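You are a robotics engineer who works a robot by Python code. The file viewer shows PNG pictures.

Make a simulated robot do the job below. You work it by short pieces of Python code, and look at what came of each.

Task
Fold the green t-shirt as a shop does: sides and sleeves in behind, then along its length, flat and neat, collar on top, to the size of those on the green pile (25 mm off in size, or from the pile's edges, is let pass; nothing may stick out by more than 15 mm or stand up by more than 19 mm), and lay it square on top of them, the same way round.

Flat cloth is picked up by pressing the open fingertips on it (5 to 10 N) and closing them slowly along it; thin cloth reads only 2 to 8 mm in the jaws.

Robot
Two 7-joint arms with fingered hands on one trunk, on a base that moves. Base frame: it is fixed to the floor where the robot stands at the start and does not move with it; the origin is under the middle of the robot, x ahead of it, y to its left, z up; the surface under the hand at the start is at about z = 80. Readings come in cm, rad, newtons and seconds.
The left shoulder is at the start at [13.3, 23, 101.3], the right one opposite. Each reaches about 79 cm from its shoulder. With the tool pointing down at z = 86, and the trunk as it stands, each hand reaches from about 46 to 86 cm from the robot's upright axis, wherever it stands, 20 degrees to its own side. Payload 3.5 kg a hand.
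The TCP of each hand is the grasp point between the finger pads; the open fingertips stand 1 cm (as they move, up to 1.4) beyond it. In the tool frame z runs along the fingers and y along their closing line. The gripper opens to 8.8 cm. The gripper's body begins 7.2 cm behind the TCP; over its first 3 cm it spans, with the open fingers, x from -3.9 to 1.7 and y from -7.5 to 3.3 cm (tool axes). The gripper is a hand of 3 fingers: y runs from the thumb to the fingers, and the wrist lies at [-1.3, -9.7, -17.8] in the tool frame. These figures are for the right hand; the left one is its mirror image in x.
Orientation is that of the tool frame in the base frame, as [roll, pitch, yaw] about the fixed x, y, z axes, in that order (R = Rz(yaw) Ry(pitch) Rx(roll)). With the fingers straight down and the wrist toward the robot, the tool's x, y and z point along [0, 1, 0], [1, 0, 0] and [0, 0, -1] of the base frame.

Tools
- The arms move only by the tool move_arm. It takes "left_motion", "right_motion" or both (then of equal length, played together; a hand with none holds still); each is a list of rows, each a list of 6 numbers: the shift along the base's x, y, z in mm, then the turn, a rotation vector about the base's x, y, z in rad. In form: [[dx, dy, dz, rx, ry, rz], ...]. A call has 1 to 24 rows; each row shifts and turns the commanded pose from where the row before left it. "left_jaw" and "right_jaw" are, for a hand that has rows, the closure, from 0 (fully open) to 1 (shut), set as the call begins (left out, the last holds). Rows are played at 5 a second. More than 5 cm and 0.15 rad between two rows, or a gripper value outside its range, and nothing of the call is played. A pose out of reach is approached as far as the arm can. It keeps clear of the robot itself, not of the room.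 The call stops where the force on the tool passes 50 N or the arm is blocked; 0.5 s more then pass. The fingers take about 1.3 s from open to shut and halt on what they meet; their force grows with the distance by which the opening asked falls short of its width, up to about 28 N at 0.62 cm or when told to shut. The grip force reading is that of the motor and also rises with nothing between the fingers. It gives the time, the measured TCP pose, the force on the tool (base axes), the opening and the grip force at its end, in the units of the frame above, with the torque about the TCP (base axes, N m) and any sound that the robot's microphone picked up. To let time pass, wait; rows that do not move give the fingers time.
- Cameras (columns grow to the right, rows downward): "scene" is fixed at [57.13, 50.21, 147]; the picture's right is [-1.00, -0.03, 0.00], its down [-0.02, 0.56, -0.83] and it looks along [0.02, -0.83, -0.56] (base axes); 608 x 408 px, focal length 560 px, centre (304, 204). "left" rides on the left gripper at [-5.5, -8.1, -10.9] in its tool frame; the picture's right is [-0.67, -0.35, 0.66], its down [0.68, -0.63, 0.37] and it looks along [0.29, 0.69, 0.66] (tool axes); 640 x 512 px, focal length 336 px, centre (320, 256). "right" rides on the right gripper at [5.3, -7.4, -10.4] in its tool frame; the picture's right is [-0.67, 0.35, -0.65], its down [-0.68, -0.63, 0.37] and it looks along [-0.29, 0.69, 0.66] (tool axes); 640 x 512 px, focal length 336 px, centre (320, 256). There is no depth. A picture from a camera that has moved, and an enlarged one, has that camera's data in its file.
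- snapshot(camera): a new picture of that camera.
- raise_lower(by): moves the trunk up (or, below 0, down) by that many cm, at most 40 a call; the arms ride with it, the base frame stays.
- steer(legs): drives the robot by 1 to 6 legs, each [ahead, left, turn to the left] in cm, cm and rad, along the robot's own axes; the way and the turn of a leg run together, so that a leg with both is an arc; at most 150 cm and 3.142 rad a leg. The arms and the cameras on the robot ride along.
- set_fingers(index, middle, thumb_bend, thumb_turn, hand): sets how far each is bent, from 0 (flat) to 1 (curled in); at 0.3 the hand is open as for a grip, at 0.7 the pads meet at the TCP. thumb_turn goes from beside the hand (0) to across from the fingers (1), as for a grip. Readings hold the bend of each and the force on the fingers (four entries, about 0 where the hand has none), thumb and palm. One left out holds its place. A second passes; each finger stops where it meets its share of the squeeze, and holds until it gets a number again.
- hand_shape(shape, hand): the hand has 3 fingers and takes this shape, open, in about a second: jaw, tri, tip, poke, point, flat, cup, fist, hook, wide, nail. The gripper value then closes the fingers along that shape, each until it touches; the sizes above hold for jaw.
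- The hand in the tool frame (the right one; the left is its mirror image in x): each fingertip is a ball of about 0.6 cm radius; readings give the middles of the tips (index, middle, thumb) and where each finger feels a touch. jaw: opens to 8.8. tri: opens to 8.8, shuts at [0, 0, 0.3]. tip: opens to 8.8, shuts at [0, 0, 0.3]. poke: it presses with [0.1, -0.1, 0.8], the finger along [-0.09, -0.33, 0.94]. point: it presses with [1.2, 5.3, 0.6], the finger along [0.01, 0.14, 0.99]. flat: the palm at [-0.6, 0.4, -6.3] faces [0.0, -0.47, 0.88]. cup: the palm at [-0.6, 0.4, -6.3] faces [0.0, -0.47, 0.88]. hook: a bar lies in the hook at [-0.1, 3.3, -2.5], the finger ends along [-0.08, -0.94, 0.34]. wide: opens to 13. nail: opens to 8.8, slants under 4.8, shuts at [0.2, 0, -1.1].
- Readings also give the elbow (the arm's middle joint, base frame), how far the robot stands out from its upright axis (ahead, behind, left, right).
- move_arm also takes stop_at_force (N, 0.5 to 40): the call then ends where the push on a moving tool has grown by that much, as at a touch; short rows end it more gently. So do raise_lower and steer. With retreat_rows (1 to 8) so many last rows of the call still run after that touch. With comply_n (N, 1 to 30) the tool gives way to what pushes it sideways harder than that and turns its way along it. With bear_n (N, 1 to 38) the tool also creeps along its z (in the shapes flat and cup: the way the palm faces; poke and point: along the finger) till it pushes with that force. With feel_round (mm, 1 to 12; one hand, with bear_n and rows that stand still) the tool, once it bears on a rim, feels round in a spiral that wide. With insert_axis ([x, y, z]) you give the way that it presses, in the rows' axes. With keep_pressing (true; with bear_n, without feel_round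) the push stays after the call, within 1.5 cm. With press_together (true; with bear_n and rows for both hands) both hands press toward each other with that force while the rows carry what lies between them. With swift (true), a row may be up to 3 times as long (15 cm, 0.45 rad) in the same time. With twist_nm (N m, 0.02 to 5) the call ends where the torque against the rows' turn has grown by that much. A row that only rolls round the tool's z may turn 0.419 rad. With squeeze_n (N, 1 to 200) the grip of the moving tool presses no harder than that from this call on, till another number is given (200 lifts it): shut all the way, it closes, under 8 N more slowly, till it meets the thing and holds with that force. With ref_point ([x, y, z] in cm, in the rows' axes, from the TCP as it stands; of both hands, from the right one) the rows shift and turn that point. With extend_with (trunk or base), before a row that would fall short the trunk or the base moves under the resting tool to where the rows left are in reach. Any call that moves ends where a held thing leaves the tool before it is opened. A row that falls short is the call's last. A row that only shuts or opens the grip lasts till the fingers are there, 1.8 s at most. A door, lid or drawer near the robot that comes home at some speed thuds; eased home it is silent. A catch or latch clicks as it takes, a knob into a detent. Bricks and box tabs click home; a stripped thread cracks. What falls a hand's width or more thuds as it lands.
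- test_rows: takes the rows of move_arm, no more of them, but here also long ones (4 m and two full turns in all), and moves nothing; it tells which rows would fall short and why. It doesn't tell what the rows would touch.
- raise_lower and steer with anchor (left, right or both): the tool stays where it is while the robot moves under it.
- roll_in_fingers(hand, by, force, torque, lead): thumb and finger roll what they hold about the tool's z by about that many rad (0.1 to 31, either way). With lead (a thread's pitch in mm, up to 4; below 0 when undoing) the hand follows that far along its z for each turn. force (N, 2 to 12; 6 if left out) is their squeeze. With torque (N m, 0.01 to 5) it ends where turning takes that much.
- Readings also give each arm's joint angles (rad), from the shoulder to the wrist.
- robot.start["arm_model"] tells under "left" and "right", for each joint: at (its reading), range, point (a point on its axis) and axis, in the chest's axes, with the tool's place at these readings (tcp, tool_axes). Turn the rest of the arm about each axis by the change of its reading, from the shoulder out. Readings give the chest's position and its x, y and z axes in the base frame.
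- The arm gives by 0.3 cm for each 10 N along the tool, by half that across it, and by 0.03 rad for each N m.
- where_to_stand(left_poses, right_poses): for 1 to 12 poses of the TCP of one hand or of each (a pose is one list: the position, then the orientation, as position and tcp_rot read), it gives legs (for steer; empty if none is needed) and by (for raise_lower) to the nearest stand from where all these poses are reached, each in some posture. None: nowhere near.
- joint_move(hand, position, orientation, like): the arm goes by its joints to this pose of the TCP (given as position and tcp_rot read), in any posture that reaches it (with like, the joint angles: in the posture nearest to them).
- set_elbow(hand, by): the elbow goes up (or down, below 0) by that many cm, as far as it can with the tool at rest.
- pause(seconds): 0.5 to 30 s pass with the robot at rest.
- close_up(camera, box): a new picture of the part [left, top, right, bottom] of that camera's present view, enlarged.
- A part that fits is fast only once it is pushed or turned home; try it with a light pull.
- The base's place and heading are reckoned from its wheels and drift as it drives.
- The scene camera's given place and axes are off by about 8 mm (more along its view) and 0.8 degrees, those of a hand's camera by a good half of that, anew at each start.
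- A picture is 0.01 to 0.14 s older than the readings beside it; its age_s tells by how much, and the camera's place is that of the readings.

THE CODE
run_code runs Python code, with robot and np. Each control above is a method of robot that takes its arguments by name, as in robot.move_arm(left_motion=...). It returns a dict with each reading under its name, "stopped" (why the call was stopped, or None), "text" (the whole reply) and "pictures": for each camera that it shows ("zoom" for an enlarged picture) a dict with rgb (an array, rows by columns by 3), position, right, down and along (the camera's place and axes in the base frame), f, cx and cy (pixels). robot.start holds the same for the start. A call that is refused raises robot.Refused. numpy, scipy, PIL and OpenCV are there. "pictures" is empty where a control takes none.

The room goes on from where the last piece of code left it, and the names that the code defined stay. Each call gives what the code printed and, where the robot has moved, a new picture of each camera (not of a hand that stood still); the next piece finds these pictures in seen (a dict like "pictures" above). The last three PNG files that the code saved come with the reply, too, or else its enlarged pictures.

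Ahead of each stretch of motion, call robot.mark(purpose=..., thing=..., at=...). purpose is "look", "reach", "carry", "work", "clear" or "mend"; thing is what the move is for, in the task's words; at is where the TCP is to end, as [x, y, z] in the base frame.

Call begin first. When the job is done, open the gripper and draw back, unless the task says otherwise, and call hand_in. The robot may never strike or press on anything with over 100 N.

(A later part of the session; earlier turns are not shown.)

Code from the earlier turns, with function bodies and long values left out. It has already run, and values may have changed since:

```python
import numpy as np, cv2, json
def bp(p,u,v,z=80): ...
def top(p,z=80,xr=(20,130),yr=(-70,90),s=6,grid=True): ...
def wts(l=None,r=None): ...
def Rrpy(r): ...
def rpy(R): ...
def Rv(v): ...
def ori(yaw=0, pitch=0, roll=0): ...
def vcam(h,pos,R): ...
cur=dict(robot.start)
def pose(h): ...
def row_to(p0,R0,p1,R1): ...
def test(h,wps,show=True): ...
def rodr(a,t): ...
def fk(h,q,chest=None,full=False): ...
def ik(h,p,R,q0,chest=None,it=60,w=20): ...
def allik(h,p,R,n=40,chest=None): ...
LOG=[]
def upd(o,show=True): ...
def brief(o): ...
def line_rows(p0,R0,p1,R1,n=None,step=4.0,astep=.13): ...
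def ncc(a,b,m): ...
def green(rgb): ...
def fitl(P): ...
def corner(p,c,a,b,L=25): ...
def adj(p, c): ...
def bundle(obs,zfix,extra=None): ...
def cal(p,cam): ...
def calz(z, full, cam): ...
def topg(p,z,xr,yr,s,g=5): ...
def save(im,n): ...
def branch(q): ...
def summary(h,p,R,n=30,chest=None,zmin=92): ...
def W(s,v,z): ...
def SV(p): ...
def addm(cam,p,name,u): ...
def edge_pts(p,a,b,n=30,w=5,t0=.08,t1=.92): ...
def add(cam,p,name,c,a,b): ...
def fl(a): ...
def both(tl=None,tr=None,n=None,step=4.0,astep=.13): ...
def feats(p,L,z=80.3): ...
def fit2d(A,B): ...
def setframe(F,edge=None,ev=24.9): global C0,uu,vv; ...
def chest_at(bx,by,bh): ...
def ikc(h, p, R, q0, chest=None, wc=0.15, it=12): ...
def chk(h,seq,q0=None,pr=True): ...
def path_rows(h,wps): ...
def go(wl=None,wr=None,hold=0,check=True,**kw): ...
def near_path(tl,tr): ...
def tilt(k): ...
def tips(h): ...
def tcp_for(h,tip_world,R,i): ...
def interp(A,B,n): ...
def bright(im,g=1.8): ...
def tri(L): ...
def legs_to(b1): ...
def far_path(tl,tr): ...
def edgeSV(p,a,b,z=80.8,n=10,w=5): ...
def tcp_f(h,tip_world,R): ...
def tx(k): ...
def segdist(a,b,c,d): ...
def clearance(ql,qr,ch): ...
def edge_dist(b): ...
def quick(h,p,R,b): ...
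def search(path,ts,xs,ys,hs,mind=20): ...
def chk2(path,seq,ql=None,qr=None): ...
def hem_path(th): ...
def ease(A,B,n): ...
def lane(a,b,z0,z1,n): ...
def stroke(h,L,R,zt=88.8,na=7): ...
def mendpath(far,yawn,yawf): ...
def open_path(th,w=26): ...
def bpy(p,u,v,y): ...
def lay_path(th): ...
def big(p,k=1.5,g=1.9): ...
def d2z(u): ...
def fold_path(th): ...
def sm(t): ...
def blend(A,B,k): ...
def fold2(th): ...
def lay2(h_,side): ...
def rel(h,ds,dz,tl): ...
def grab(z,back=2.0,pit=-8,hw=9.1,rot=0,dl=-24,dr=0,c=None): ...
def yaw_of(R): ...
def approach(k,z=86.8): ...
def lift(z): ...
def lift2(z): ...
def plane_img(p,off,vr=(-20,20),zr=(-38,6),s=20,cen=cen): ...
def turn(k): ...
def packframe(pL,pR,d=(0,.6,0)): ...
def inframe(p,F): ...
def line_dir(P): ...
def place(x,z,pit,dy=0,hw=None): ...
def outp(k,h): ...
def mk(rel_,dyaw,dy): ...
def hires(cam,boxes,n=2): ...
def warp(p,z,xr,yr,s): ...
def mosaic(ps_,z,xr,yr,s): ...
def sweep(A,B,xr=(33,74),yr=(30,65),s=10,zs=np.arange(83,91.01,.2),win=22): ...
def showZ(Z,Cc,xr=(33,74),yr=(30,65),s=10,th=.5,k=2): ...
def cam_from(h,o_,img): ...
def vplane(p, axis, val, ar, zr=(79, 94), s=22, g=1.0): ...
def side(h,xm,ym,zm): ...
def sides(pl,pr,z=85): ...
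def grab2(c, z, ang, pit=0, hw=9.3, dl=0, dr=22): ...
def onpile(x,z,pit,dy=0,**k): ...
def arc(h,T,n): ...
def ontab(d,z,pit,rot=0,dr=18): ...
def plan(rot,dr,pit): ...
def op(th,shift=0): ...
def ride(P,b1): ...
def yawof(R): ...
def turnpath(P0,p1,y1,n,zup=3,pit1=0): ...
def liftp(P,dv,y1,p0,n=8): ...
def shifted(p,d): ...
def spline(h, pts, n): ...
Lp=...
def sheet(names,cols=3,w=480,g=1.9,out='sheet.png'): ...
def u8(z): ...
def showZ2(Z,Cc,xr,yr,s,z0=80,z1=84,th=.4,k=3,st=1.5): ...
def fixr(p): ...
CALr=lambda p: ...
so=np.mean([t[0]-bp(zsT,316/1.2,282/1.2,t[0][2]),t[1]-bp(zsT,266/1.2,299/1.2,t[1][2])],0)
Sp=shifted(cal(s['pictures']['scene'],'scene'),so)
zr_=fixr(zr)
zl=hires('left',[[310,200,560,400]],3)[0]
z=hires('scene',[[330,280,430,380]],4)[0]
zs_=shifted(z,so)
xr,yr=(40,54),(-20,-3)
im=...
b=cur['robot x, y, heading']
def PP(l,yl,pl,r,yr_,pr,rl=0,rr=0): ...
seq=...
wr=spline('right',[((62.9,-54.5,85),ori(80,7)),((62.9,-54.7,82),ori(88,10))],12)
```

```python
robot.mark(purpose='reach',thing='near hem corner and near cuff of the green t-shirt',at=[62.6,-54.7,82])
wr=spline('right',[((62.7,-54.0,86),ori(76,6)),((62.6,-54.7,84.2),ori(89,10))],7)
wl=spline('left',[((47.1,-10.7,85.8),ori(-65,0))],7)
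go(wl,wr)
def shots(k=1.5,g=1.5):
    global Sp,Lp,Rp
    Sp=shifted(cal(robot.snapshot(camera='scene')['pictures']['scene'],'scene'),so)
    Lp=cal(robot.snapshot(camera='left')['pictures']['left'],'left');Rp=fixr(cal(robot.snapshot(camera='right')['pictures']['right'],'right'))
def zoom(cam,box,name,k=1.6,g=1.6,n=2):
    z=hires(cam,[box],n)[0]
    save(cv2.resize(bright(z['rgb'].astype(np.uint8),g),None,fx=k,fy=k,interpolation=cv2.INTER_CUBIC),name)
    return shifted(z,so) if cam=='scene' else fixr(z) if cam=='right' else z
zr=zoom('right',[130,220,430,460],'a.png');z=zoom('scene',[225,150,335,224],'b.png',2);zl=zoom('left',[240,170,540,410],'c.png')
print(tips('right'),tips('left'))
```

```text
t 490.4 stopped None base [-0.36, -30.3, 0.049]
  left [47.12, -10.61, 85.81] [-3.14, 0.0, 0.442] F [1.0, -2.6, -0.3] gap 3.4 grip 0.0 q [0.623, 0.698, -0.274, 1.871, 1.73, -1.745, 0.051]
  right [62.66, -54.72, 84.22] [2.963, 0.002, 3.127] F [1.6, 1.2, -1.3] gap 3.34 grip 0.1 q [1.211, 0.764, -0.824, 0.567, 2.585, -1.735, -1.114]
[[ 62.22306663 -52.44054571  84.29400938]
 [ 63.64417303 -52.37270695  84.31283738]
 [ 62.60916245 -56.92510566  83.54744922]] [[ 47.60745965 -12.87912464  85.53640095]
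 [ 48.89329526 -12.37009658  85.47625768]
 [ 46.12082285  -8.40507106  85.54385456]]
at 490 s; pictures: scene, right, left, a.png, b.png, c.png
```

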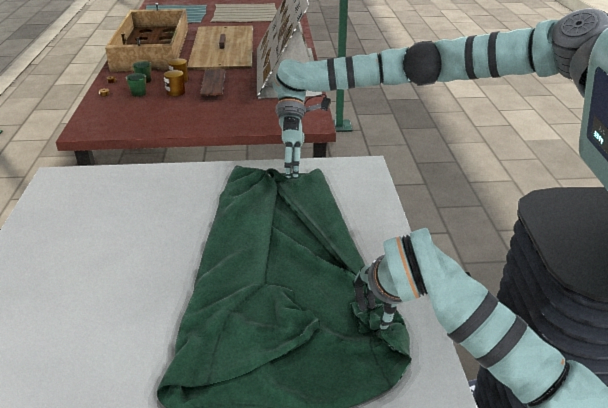

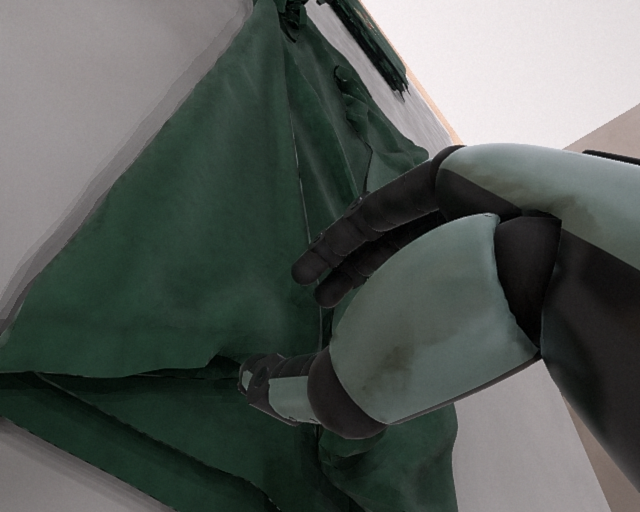

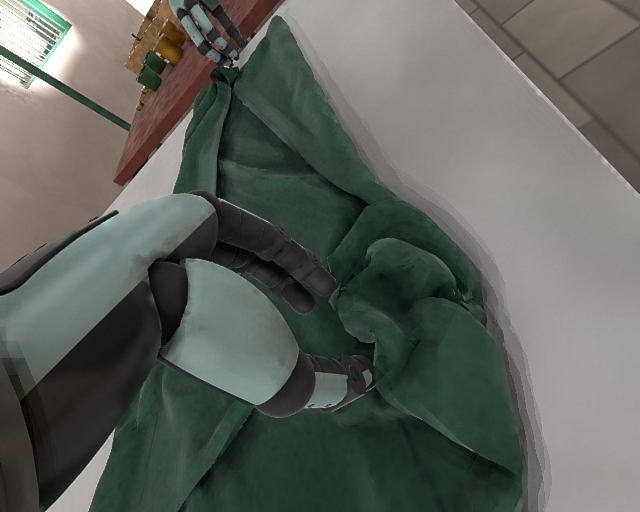

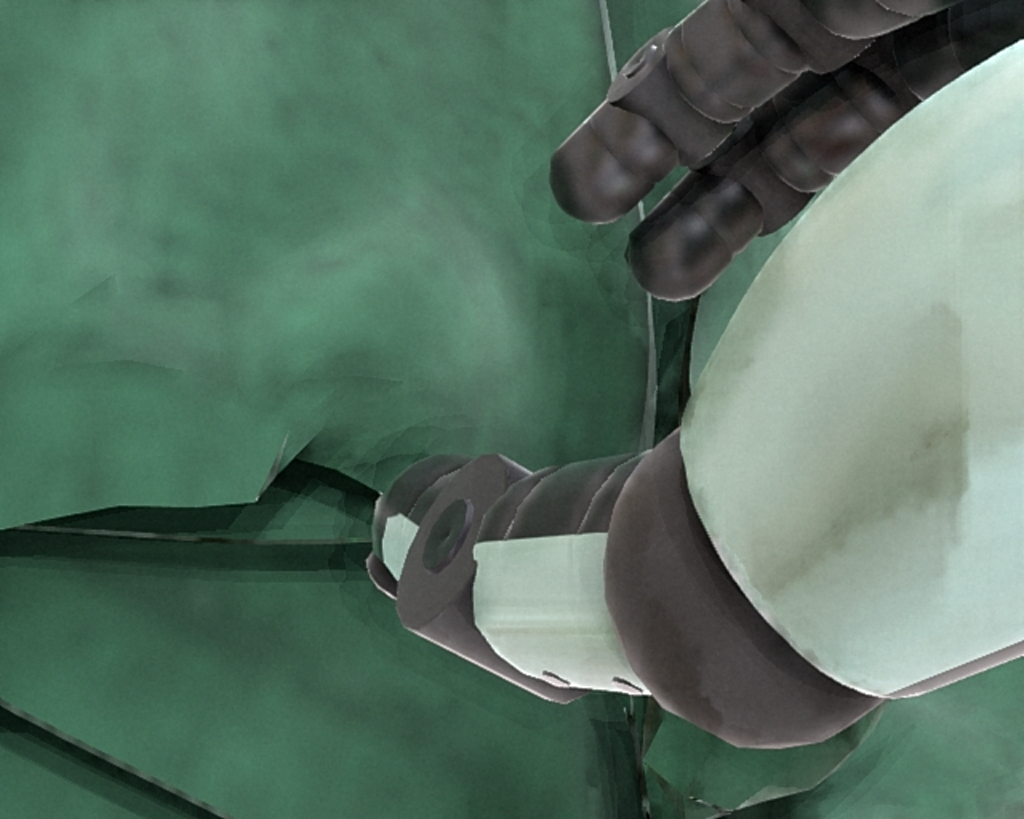

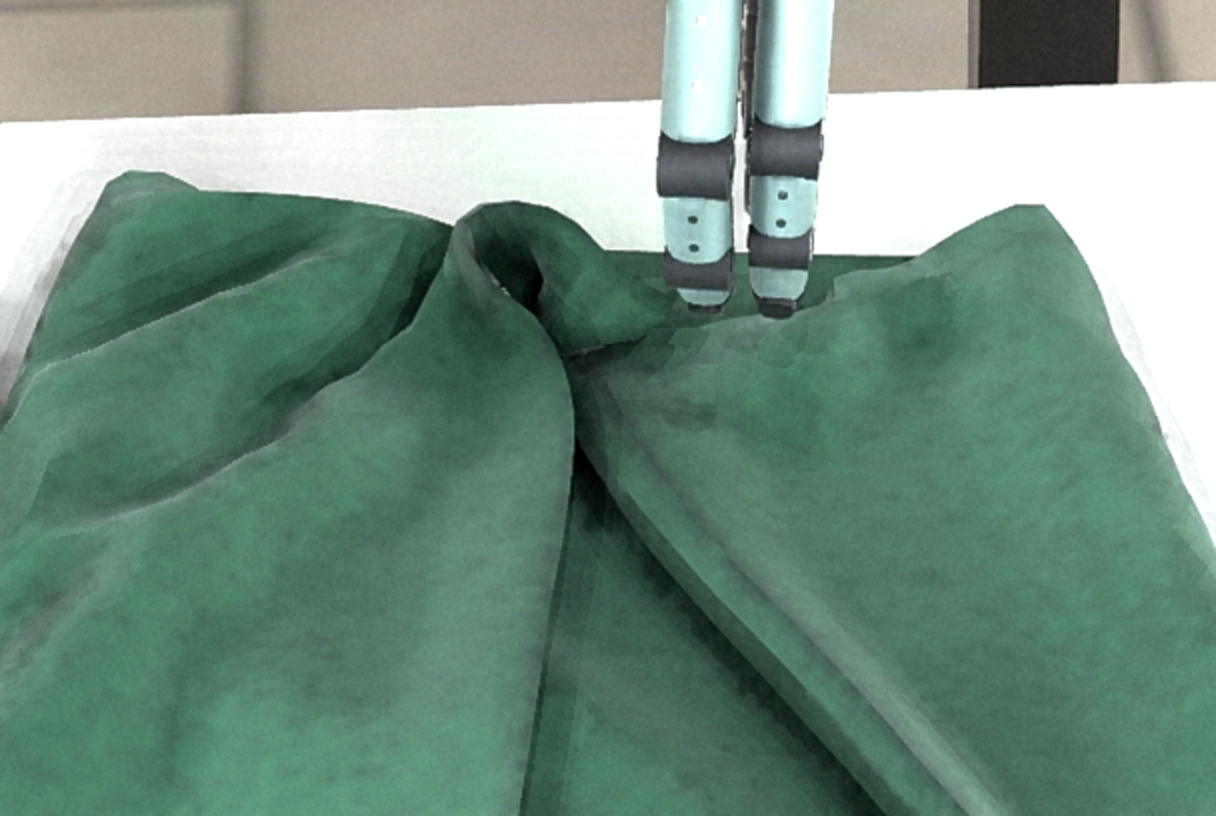

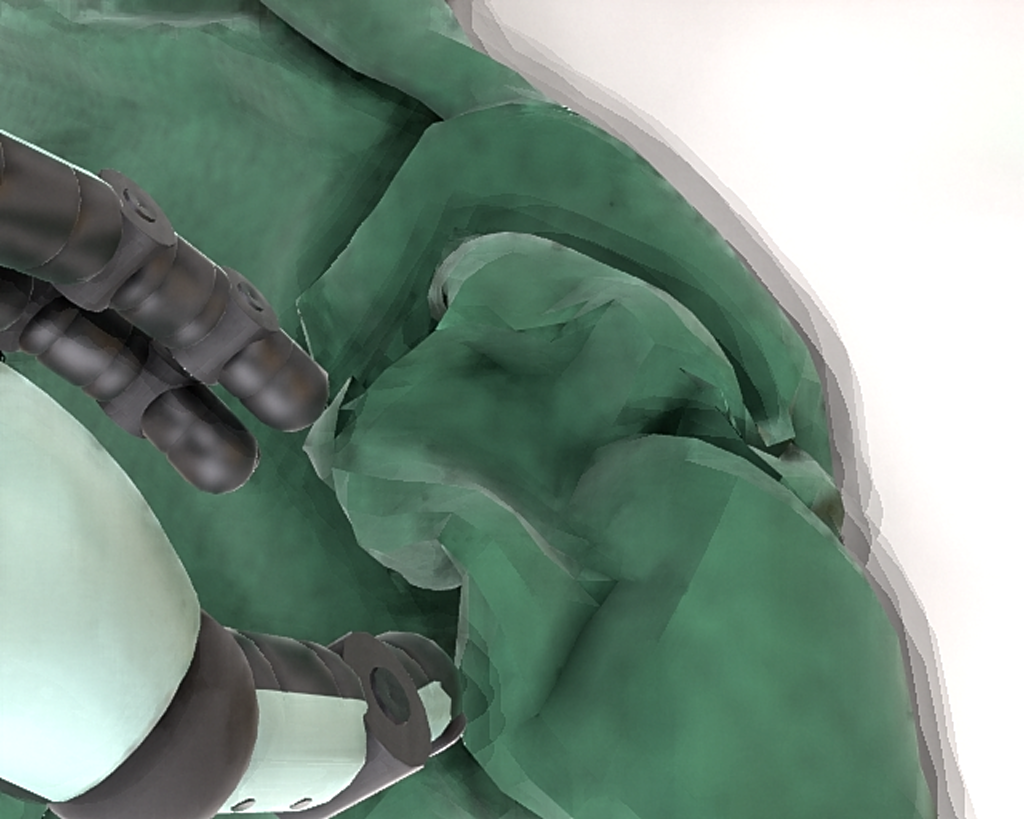

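```python
for a,b in [((170,655),(257,500)),((185,553),(297,458))]:
    print(tri([(zr_,np.array(a)/1.5),(zr,np.array(b)/1.6)]))
for zz in (80.6,81.0,81.4,81.8):
    print(zz,'now low',[bp(zr,*(np.array(c)/1.6),zz).round(1)[:2].tolist() for c in [(20,530),(200,540),(365,543)]],'top',bp(zr,378/1.6,492/1.6,zz).round(1)[:2],'back edge',[bp(zr,*(np.array(c)/1.6),zz).round(1)[:2].tolist() for c in [(0,705),(220,815)]])
    print(zz,'prev low',[bp(zr_,*(np.array(c)/1.5),zz).round(1)[:2].tolist() for c in [(178,620),(270,550),(370,470)]],'back edge',[bp(zr_,*(np.array(c)/1.5),zz).round(1)[:2].tolist() for c in [(290,765),(410,690),(560,668)]])
im=np.hstack([topg(dict(q,rgb=bright(q['rgb'].astype(np.uint8),1.7)),81.4,(57,69),(-61,-49),48,1) for q in (zr_,zr)])
save(im,'a.png')
```

```text
(array([ 61.30998641, -56.80046276,  81.78999249]), [0.02, 0.02])
(array([ 61.69592308, -55.810541  ,  81.25125375]), [0.05, 0.05])
80.6 now low [[59.9, -57.7], [61.4, -56.8], [63.1, -55.7]] top [ 63.  -55.1] back edge [[60.6, -59.0], [63.0, -58.8]]
80.6 prev low [[61.9, -56.6], [63.2, -56.1], [65.0, -55.4]] back edge [[63.3, -58.7], [65.3, -58.4], [68.2, -59.0]]
81.0 now low [[59.8, -57.9], [61.3, -57.0], [62.9, -56.0]] top [ 62.8 -55.4] back edge [[60.5, -59.1], [62.8, -59.0]]
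81.0 prev low [[61.7, -56.6], [63.0, -56.1], [64.7, -55.4]] back edge [[63.1, -58.6], [65.1, -58.3], [67.8, -58.9]]
81.4 now low [[59.7, -58.1], [61.2, -57.2], [62.7, -56.2]] top [ 62.6 -55.6] back edge [[60.5, -59.3], [62.6, -59.1]]
81.4 prev low [[61.6, -56.5], [62.9, -56.0], [64.5, -55.3]] back edge [[62.9, -58.5], [64.8, -58.2], [67.5, -58.7]]
81.8 now low [[59.7, -58.3], [61.0, -57.4], [62.6, -56.5]] top [ 62.5 -55.9] back edge [[60.4, -59.4], [62.5, -59.2]]
81.8 prev low [[61.4, -56.5], [62.7, -56.0], [64.3, -55.3]] back edge [[62.7, -58.4], [64.6, -58.1], [67.2, -58.6]]
at 490 s; pictures: a.png
```

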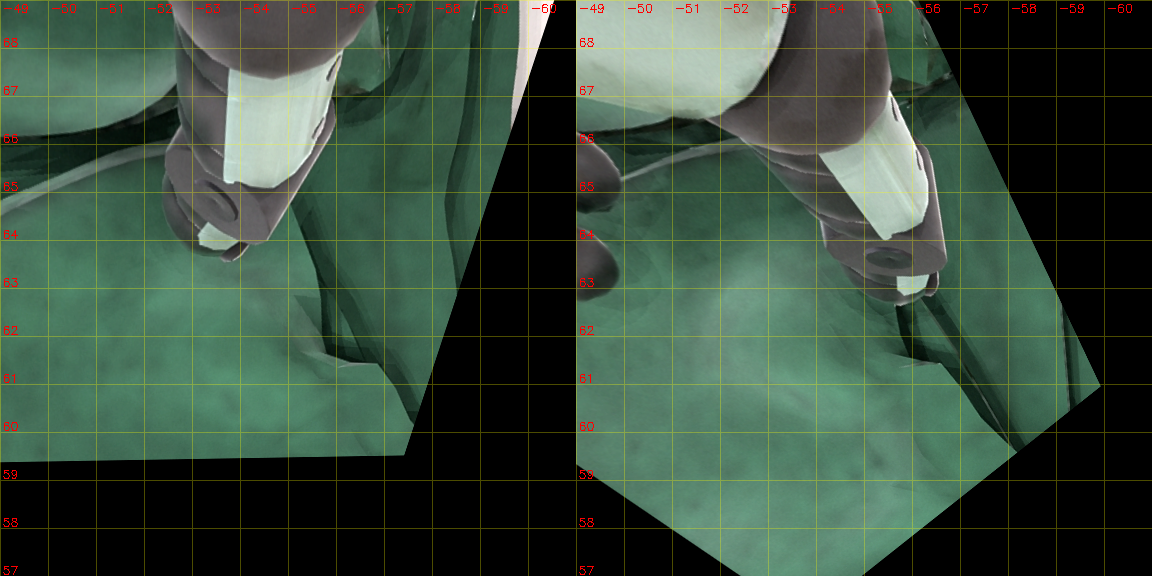

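```python
wr=spline('right',[((62.8,-54.5,81.75),ori(91,6))],5)
wl=spline('left',[((47.15,-11.1,83.2),ori(-65,0))],5)
go(wl,wr,right_jaw=0.58,hold=1)
zr=zoom('right',[130,220,430,460],'a.png');z=zoom('scene',[225,150,335,224],'b.png',2);zl=zoom('left',[240,170,540,410],'c.png')
print(tips('right'),tips('left'),cur['right_finger forces'],cur['left_finger forces'])
```

```text
t 492.3 stopped None base [-0.36, -30.3, 0.049]
  left [47.2, -11.09, 83.17] [-3.14, 0.004, 0.433] F [0.7, -2.8, -0.4] gap 3.4 grip 0.0 q [0.592, 0.654, -0.29, 1.831, 1.67, -1.705, -0.019]
  right [62.99, -54.56, 81.71] [3.04, -0.005, -3.124] F [1.1, 1.2, -1.7] gap 3.65 grip 0.1 q [1.267, 0.66, -0.855, 0.375, 2.522, -1.766, -1.197]
[[ 62.4872292  -52.14249967  81.67816147]
 [ 63.89461422 -51.97843778  81.68530984]
 [ 63.05194914 -57.09760313  81.16969206]] [[ 47.66602852 -13.36387725  82.89852313]
 [ 48.95616485 -12.86654774  82.83286036]
 [ 46.21974079  -8.87661471  82.90369669]] [0.0, 0.1, 0.0, 0.0, 0.0, 0.0] [0.1, 0.0, 0.1, 0.0, 0.0, 0.0]
at 492 s; pictures: scene, right, left, a.png, b.png, c.png
```

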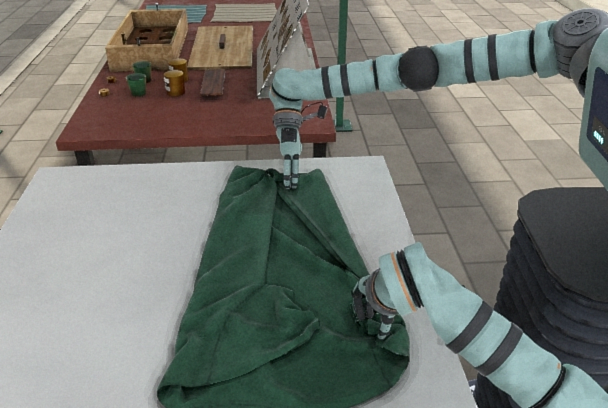

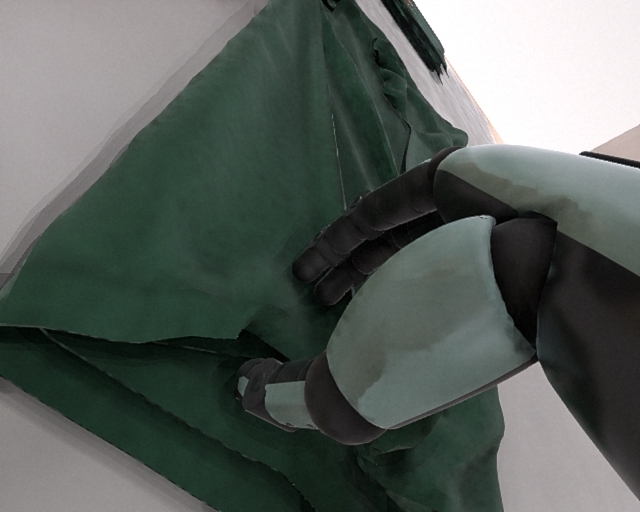

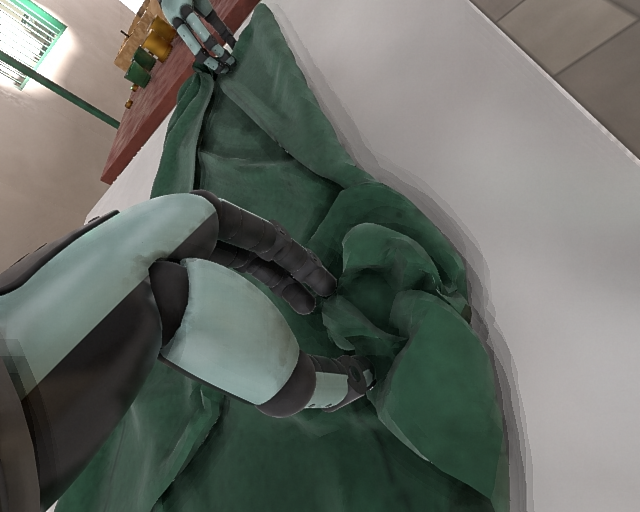

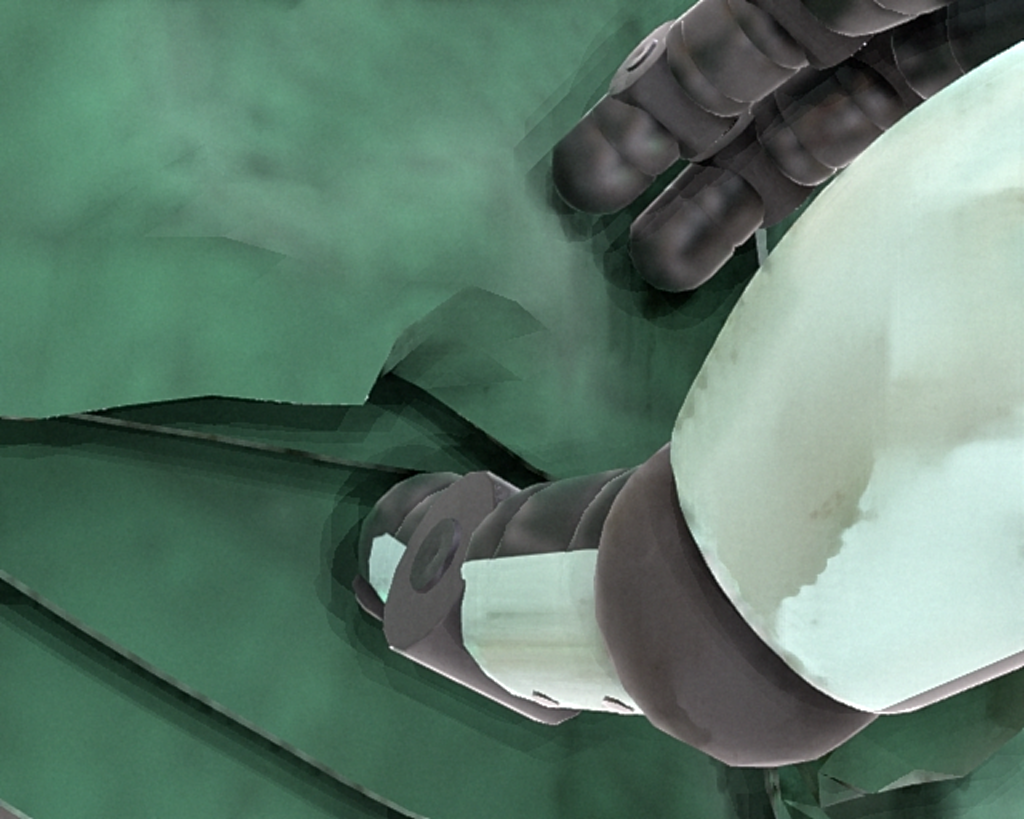

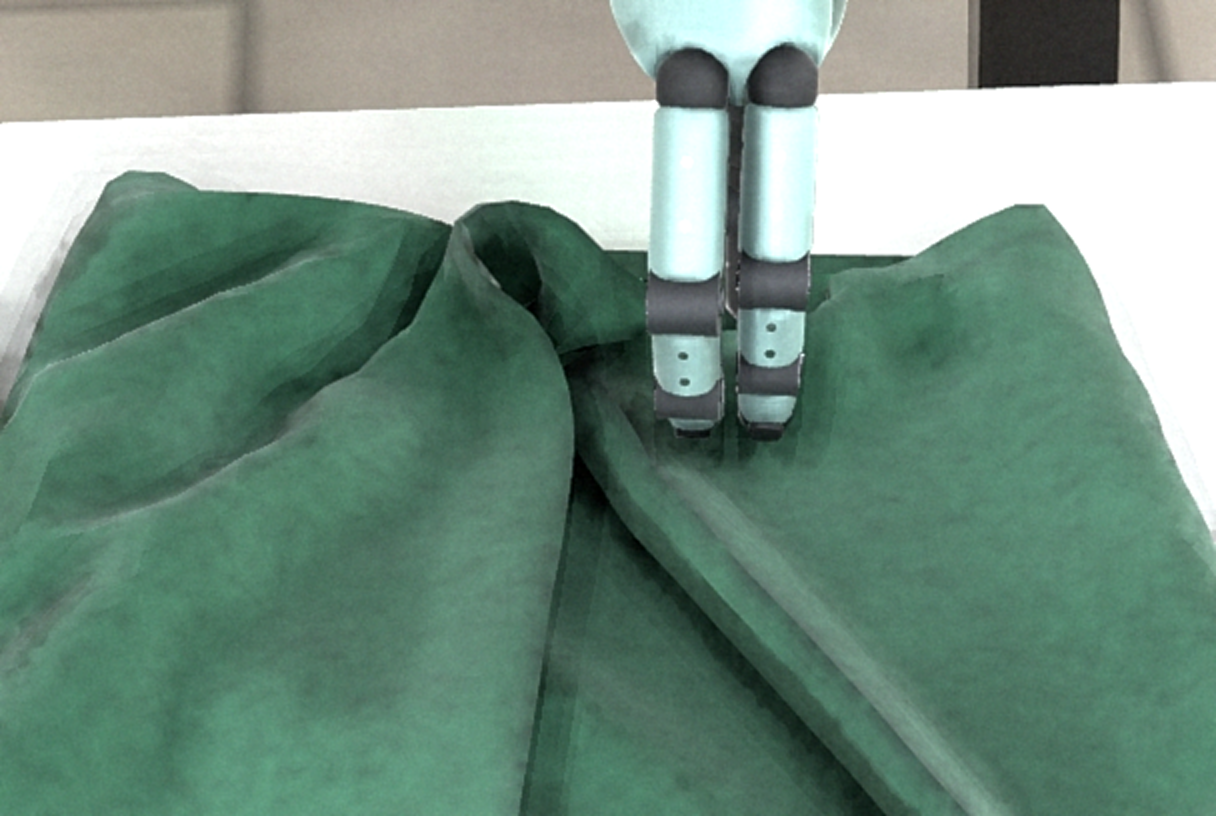

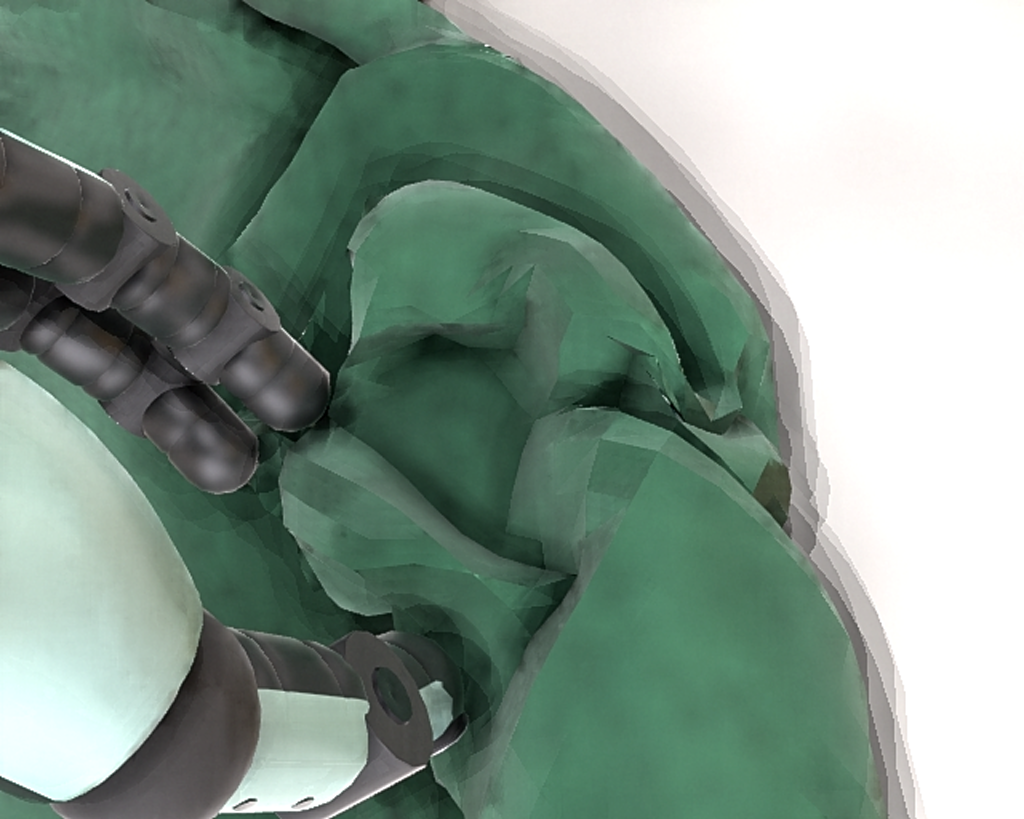

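```python
pr,Rr=pose('right');pl,Rl=pose('left')
wr=interp((pr,Rr),(pr+[0,.5,-.25],Rr),9);wl=interp((pl,Rl),(pl+[0,0,-.2],Rl),9)
go(wl,wr,left_jaw=1,right_jaw=1,squeeze_n=7.5,hold=2)
zr=zoom('right',[130,220,430,460],'a.png');zl=zoom('left',[240,170,540,410],'c.png')
print(tips('right'),tips('left'),cur['right_finger forces'],cur['left_finger forces'])
```

```text
t 494.9 stopped None base [-0.36, -30.3, 0.049]
  left [47.16, -11.11, 83.03] [-3.14, 0.004, 0.433] F [0.9, -2.7, -0.4] gap 0.0 grip 7.4 q [0.59, 0.653, -0.291, 1.829, 1.667, -1.703, -0.024]
  right [63.03, -53.96, 81.6] [3.04, -0.004, -3.124] F [1.5, 0.2, 1.0] gap 0.0 grip 7.3 q [1.264, 0.656, -0.855, 0.389, 2.512, -1.749, -1.194]
[[ 62.38169842 -53.58746209  81.18936566]
 [ 63.84664321 -53.8750148   81.10133038]
 [ 63.02886614 -54.56720943  81.14613282]] [[ 46.84790469 -11.4629716   82.68142064]
 [ 48.04710026 -10.86442781  82.5961251 ]
 [ 47.132037   -10.95713156  82.72008177]] [0.1, 0.0, 0.1, 0.1, 0.0, 0.0] [0.0, 0.0, 0.1, 0.1, 0.0, 0.0]
at 495 s; pictures: scene, right, left, a.png, c.png
```

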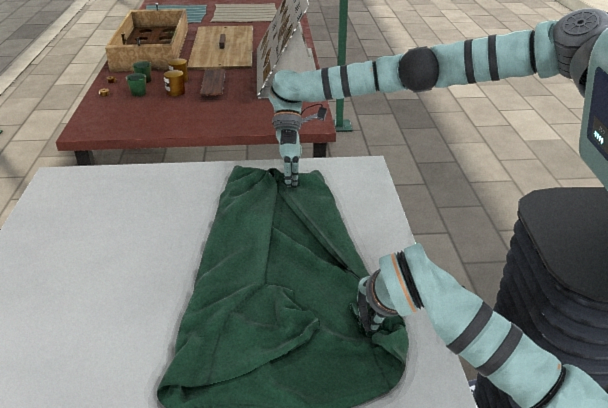

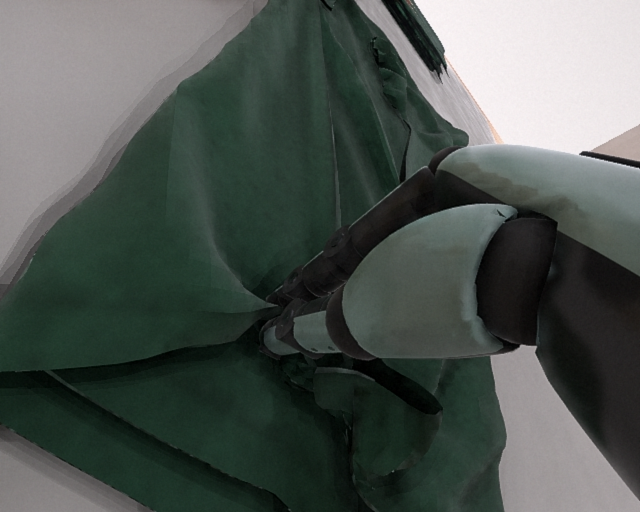

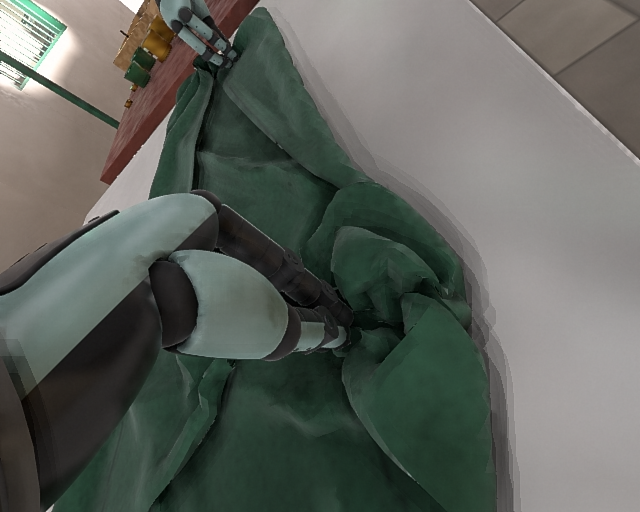

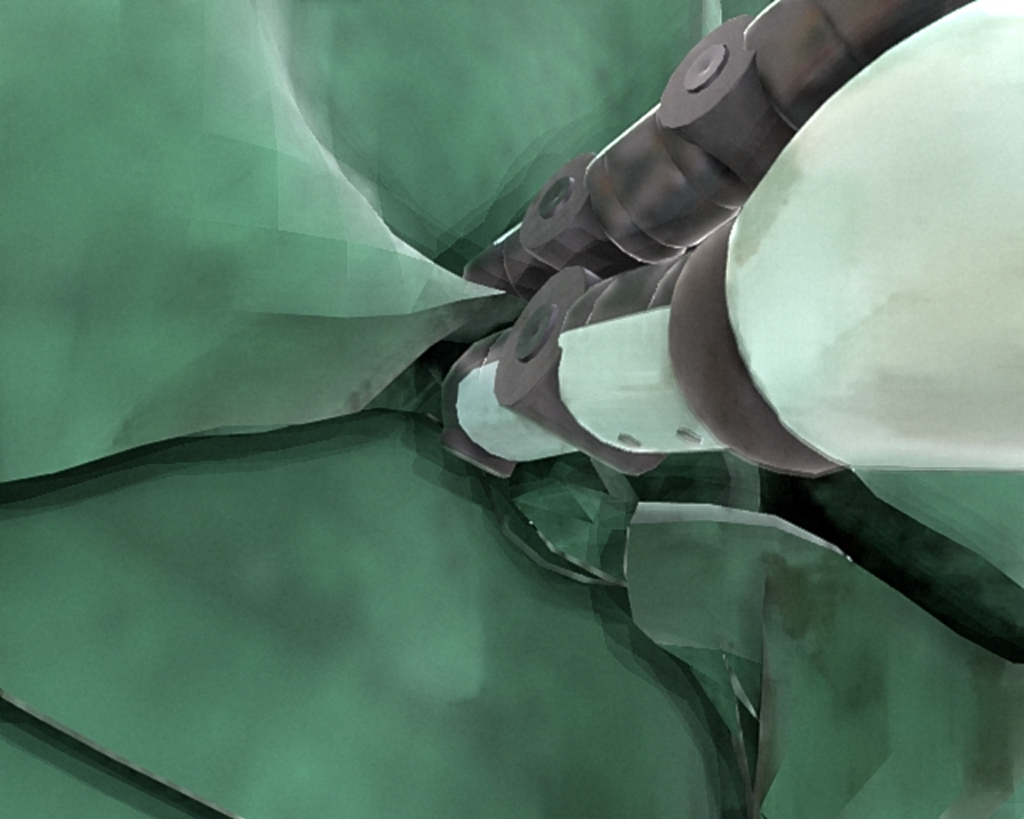

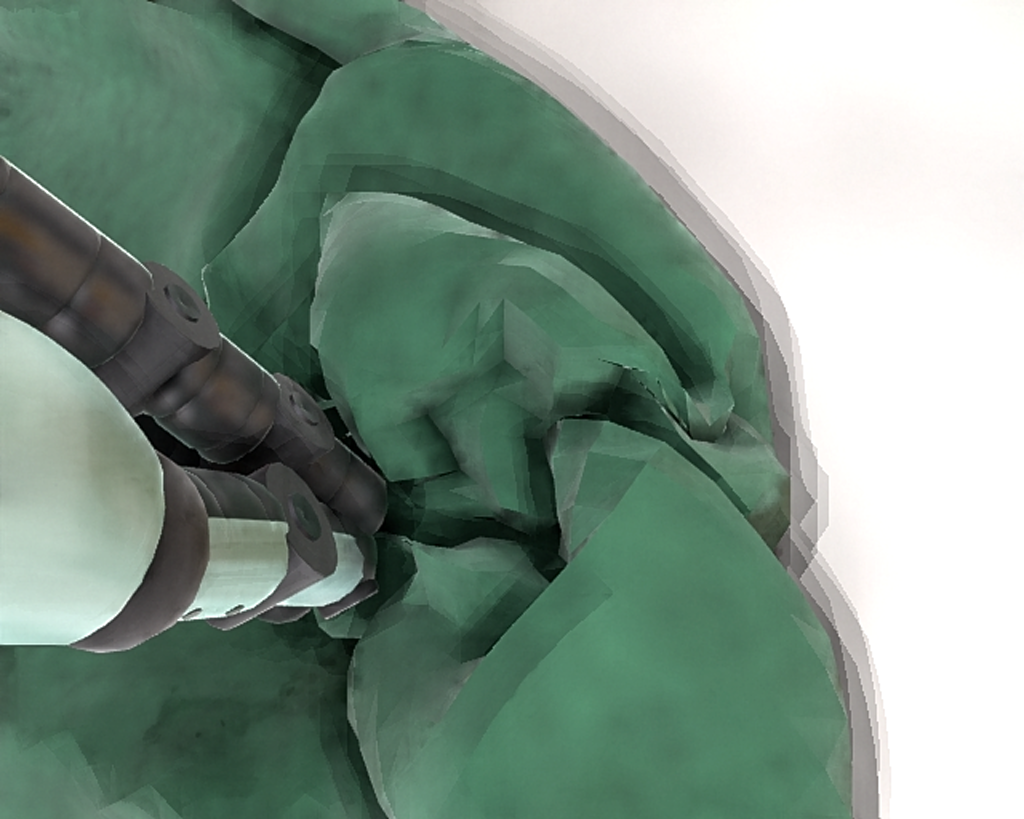

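```python
z=zoom('scene',[335,280,425,370],'b.png',2,1.9,4);zl=zoom('left',[290,270,410,390],'c.png',1.6,2.0,3)
print(cur['left_fingertips'],cur['right_fingertips'],cur['left_bend'],cur['right_bend'])
for o in LOG[-400:]:
    if o.get('left_finger_gap',9)<0.05 and 'left_fingertips' in o: last=o; 
seenv=set()
for o in LOG:
    if o.get('left_finger_gap',9)<0.3 and 'left_fingertips' in o:
        k=str(np.round(o['left_fingertips'],1).tolist())
        if k not in seenv: seenv.add(k);print(round(o['time_s']),o['left_finger_gap'],o['left_grip_force'],k)
```

```text
[[-0.43, 0.19, 0.35], [0.91, 0.15, 0.43], [0.04, -0.15, 0.31]] [[0.64, 0.34, 0.45], [-0.82, 0.02, 0.5], [0.01, -0.65, 0.39]] [0.71, 0.71, 0.7, 1.0] [0.68, 0.71, 0.32, 1.0]
16 0.0 0.0 [[-0.6, 0.5, 0.5], [0.8, 0.5, 0.5], [0.0, -0.8, 0.4]]
18 0.0 28.3 [[-0.5, -0.5, 0.1], [1.0, 0.7, 0.5], [0.2, 0.0, 0.1]]
23 0.0 28.0 [[-0.5, -0.5, 0.1], [1.0, 0.7, 0.5], [0.2, 0.2, 0.2]]
51 0.0 16.1 [[-0.6, -0.2, 0.1], [0.7, -0.2, 0.4], [0.1, -1.5, 0.2]]
54 0.0 16.2 [[-0.6, -0.2, 0.1], [0.7, -0.2, 0.4], [-0.0, -1.4, 0.2]]
60 0.0 15.4 [[-0.5, -0.2, 0.2], [0.7, -0.4, 0.4], [-0.2, -1.5, 0.2]]
81 0.0 7.1 [[-0.5, 0.3, 0.3], [0.9, 0.3, 0.3], [0.0, -1.2, 0.4]]
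83 0.0 15.9 [[-0.6, 0.2, 0.3], [1.1, 0.2, 0.3], [-0.0, -1.1, 0.4]]
85 0.0 16.6 [[-0.6, 0.2, 0.3], [1.0, -0.0, 0.3], [-0.0, -1.1, 0.4]]
99 0.0 15.8 [[-0.6, 0.1, 0.3], [1.0, -0.0, 0.3], [-0.0, -1.1, 0.4]]
131 0.0 7.3 [[-0.5, 0.3, 0.3], [0.8, 0.3, 0.4], [-0.0, -1.1, 0.3]]
132 0.0 16.4 [[-0.6, 0.2, 0.4], [0.8, 0.3, 0.4], [-0.0, -1.0, 0.3]]
162 0.0 7.3 [[-0.5, 0.2, 0.3], [0.9, 0.3, 0.3], [0.1, -0.7, 0.3]]
163 0.0 15.8 [[-0.7, 0.2, 0.2], [0.9, 0.3, 0.3], [-0.0, -0.4, 0.2]]
175 0.0 7.6 [[-0.4, -0.1, 0.2], [0.9, -0.1, 0.4], [0.1, -0.8, 0.2]]
176 0.0 15.2 [[-0.5, -0.4, 0.1], [0.8, 0.1, 0.6], [0.2, -0.1, 0.1]]
179 0.0 15.6 [[-0.4, -0.3, 0.1], [1.1, 0.4, 0.4], [0.4, 0.2, -0.0]]
189 0.0 7.3 [[-0.5, 0.3, 0.4], [0.9, 0.3, 0.4], [0.0, -0.9, 0.4]]
192 0.0 14.8 [[-0.4, 0.5, 0.4], [1.0, 0.3, 0.2], [0.1, -0.8, 0.4]]
195 0.0 15.2 [[-0.4, 0.5, 0.4], [1.0, 0.3, 0.2], [0.0, -1.0, 0.4]]
203 0.0 15.9 [[-0.4, 0.5, 0.4], [1.0, 0.3, 0.2], [0.1, -1.0, 0.4]]
206 0.0 15.0 [[-0.3, 0.2, 0.4], [1.0, 0.3, 0.2], [0.1, -1.0, 0.4]]
224 0.0 8.1 [[-0.4, 0.1, 0.2], [1.0, -0.0, 0.4], [-0.1, -1.7, 0.3]]
228 0.0 18.2 [[-0.5, -0.0, 0.3], [0.9, 0.0, 0.3], [-0.1, -1.5, 0.2]]
231 0.0 18.4 [[-0.5, 0.1, 0.3], [0.9, 0.0, 0.3], [-0.1, -1.5, 0.2]]
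234 0.0 17.8 [[-0.5, 0.1, 0.3], [0.9, -0.1, 0.4], [-0.2, -1.3, 0.4]]
240 0.0 17.7 [[-0.5, 0.1, 0.3], [0.8, -0.2, 0.3], [-0.3, -1.4, 0.4]]
245 0.0 18.5 [[-0.5, 0.1, 0.3], [0.9, -0.2, 0.4], [-0.3, -1.4, 0.4]]
250 0.0 18.1 [[-0.5, 0.1, 0.3], [0.9, -0.2, 0.3], [-0.3, -1.4, 0.4]]
254 0.0 17.7 [[-0.5, 0.1, 0.3], [0.9, -0.2, 0.3], [-0.4, -1.4, 0.3]]
271 0.0 7.4 [[-0.6, 0.5, 0.5], [0.9, 0.7, 0.4], [-0.2, -1.1, 0.4]]
274 0.0 18.4 [[-0.5, 0.5, 0.4], [1.0, 0.6, 0.4], [-0.1, -1.0, 0.3]]
278 0.0 17.6 [[-0.5, 0.5, 0.4], [1.0, 0.6, 0.3], [-0.2, -1.0, 0.3]]
285 0.0 17.8 [[-0.5, 0.5, 0.4], [1.0, 0.4, 0.3], [-0.4, -1.0, 0.4]]
311 0.0 5.4 [[-0.5, 0.0, 0.3], [0.9, 1.0, 0.3], [0.0, -0.6, 0.4]]
313 0.0 14.5 [[-0.4, -0.4, 0.1], [1.0, 0.7, 0.2], [0.3, 0.2, 0.1]]
316 0.0 15.1 [[-0.4, -0.4, 0.1], [1.0, 0.8, 0.3], [0.3, 0.4, 0.0]]
340 0.0 0.0 [[-0.6, 0.0, 0.2], [1.0, -0.2, 0.3], [0.1, -1.4, 0.3]]
341 0.0 17.1 [[-0.4, -0.2, 0.2], [1.0, -0.2, 0.4], [0.2, -0.1, 0.2]]
348 0.0 17.0 [[-0.6, -0.2, 0.2], [1.0, -0.2, 0.4], [0.2, 0.1, 0.2]]
356 0.0 16.7 [[-0.6, -0.1, 0.2], [1.0, -0.2, 0.4], [0.2, 0.2, 0.2]]
396 0.0 7.2 [[-0.5, 0.2, 0.3], [1.0, -0.2, 0.4], [0.0, -0.3, 0.3]]
397 0.0 15.9 [[-0.5, 0.2, 0.4], [0.9, 0.1, 0.3], [0.0, -0.2, 0.2]]
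405 0.0 7.3 [[-0.6, 0.1, 0.3], [0.9, 0.3, 0.4], [0.0, -1.0, 0.4]]
406 0.0 15.7 [[-0.6, 0.1, 0.3], [0.6, 0.3, 0.5], [-0.0, -1.0, 0.4]]
424 0.0 16.2 [[-0.6, 0.1, 0.3], [0.5, 0.4, 0.5], [-0.0, -1.0, 0.4]]
468 0.0 15.7 [[-0.6, 0.1, 0.3], [0.6, 0.4, 0.6], [0.1, -0.9, 0.3]]
495 0.0 7.4 [[-0.4, 0.2, 0.4], [0.9, 0.2, 0.4], [0.0, -0.2, 0.3]]
at 495 s; pictures: b.png, c.png
```

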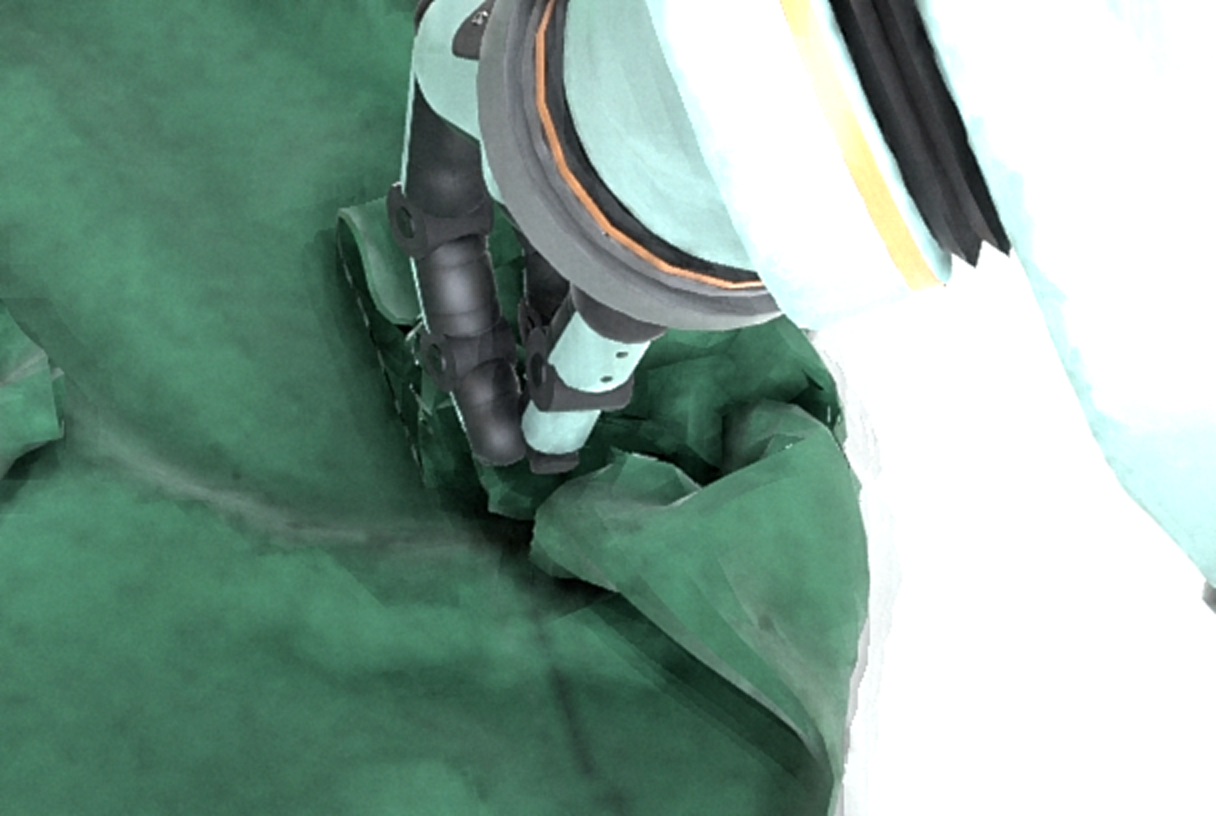

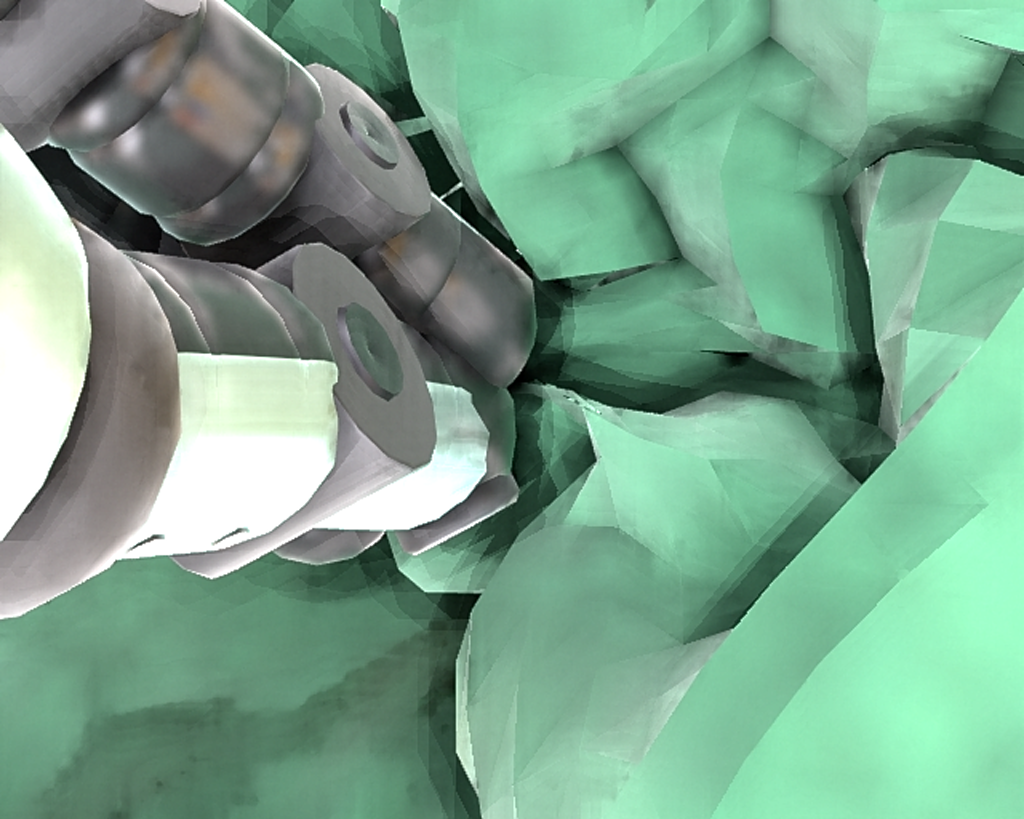

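```python
robot.mark(purpose='mend',thing='near cuff of the green t-shirt (pinch missed)',at=[47.2,-10.8,86])
pr,Rr=pose('right');pl,Rl=pose('left')
wr=[(pr,Rr)]+spline('right',[(pr+[-.3,-.1,1.5],Rr),(pr+[-1.2,-.5,3.2],ori(90,4))],6)
wl=spline('left',[(pl+[0,0,2],ori(-72,0)),((47.2,-10.8,86.2),ori(-105,0))],7)
go(wl,wr,left_jaw=.62,right_jaw=1,squeeze_n=16)
zr=zoom('right',[100,190,430,454],'a.png');z=zoom('scene',[335,280,425,370],'b.png',2,1.9,3);zl=zoom('left',[240,170,540,410],'c.png')
print(tips('left'),cur['right_fingertips'])
```

```text
t 497.6 stopped None base [-0.36, -30.3, 0.049]
  left [47.24, -10.8, 86.18] [3.135, 0.0, -0.258] F [0.9, -2.5, -0.2] gap 3.12 grip 0.0 q [0.836, 0.702, -0.403, 1.567, 2.236, -2.059, -0.468]
  right [61.59, -54.5, 84.72] [3.072, -0.002, -3.141] F [1.9, 1.4, -2.6] gap 0.0 grip 16.3 q [1.182, 0.846, -0.855, 0.805, 2.477, -1.658, -0.993]
[[ 46.17737558 -12.82805977  85.87470847]
 [ 47.52063115 -13.22470611  85.75497478]
 [ 47.82833609  -8.60964348  85.8650413 ]] [[0.48, 0.45, 0.49], [-1.12, 0.02, 0.42], [-0.09, -0.49, 0.4]]
at 498 s; pictures: scene, right, left, a.png, b.png, c.png
```

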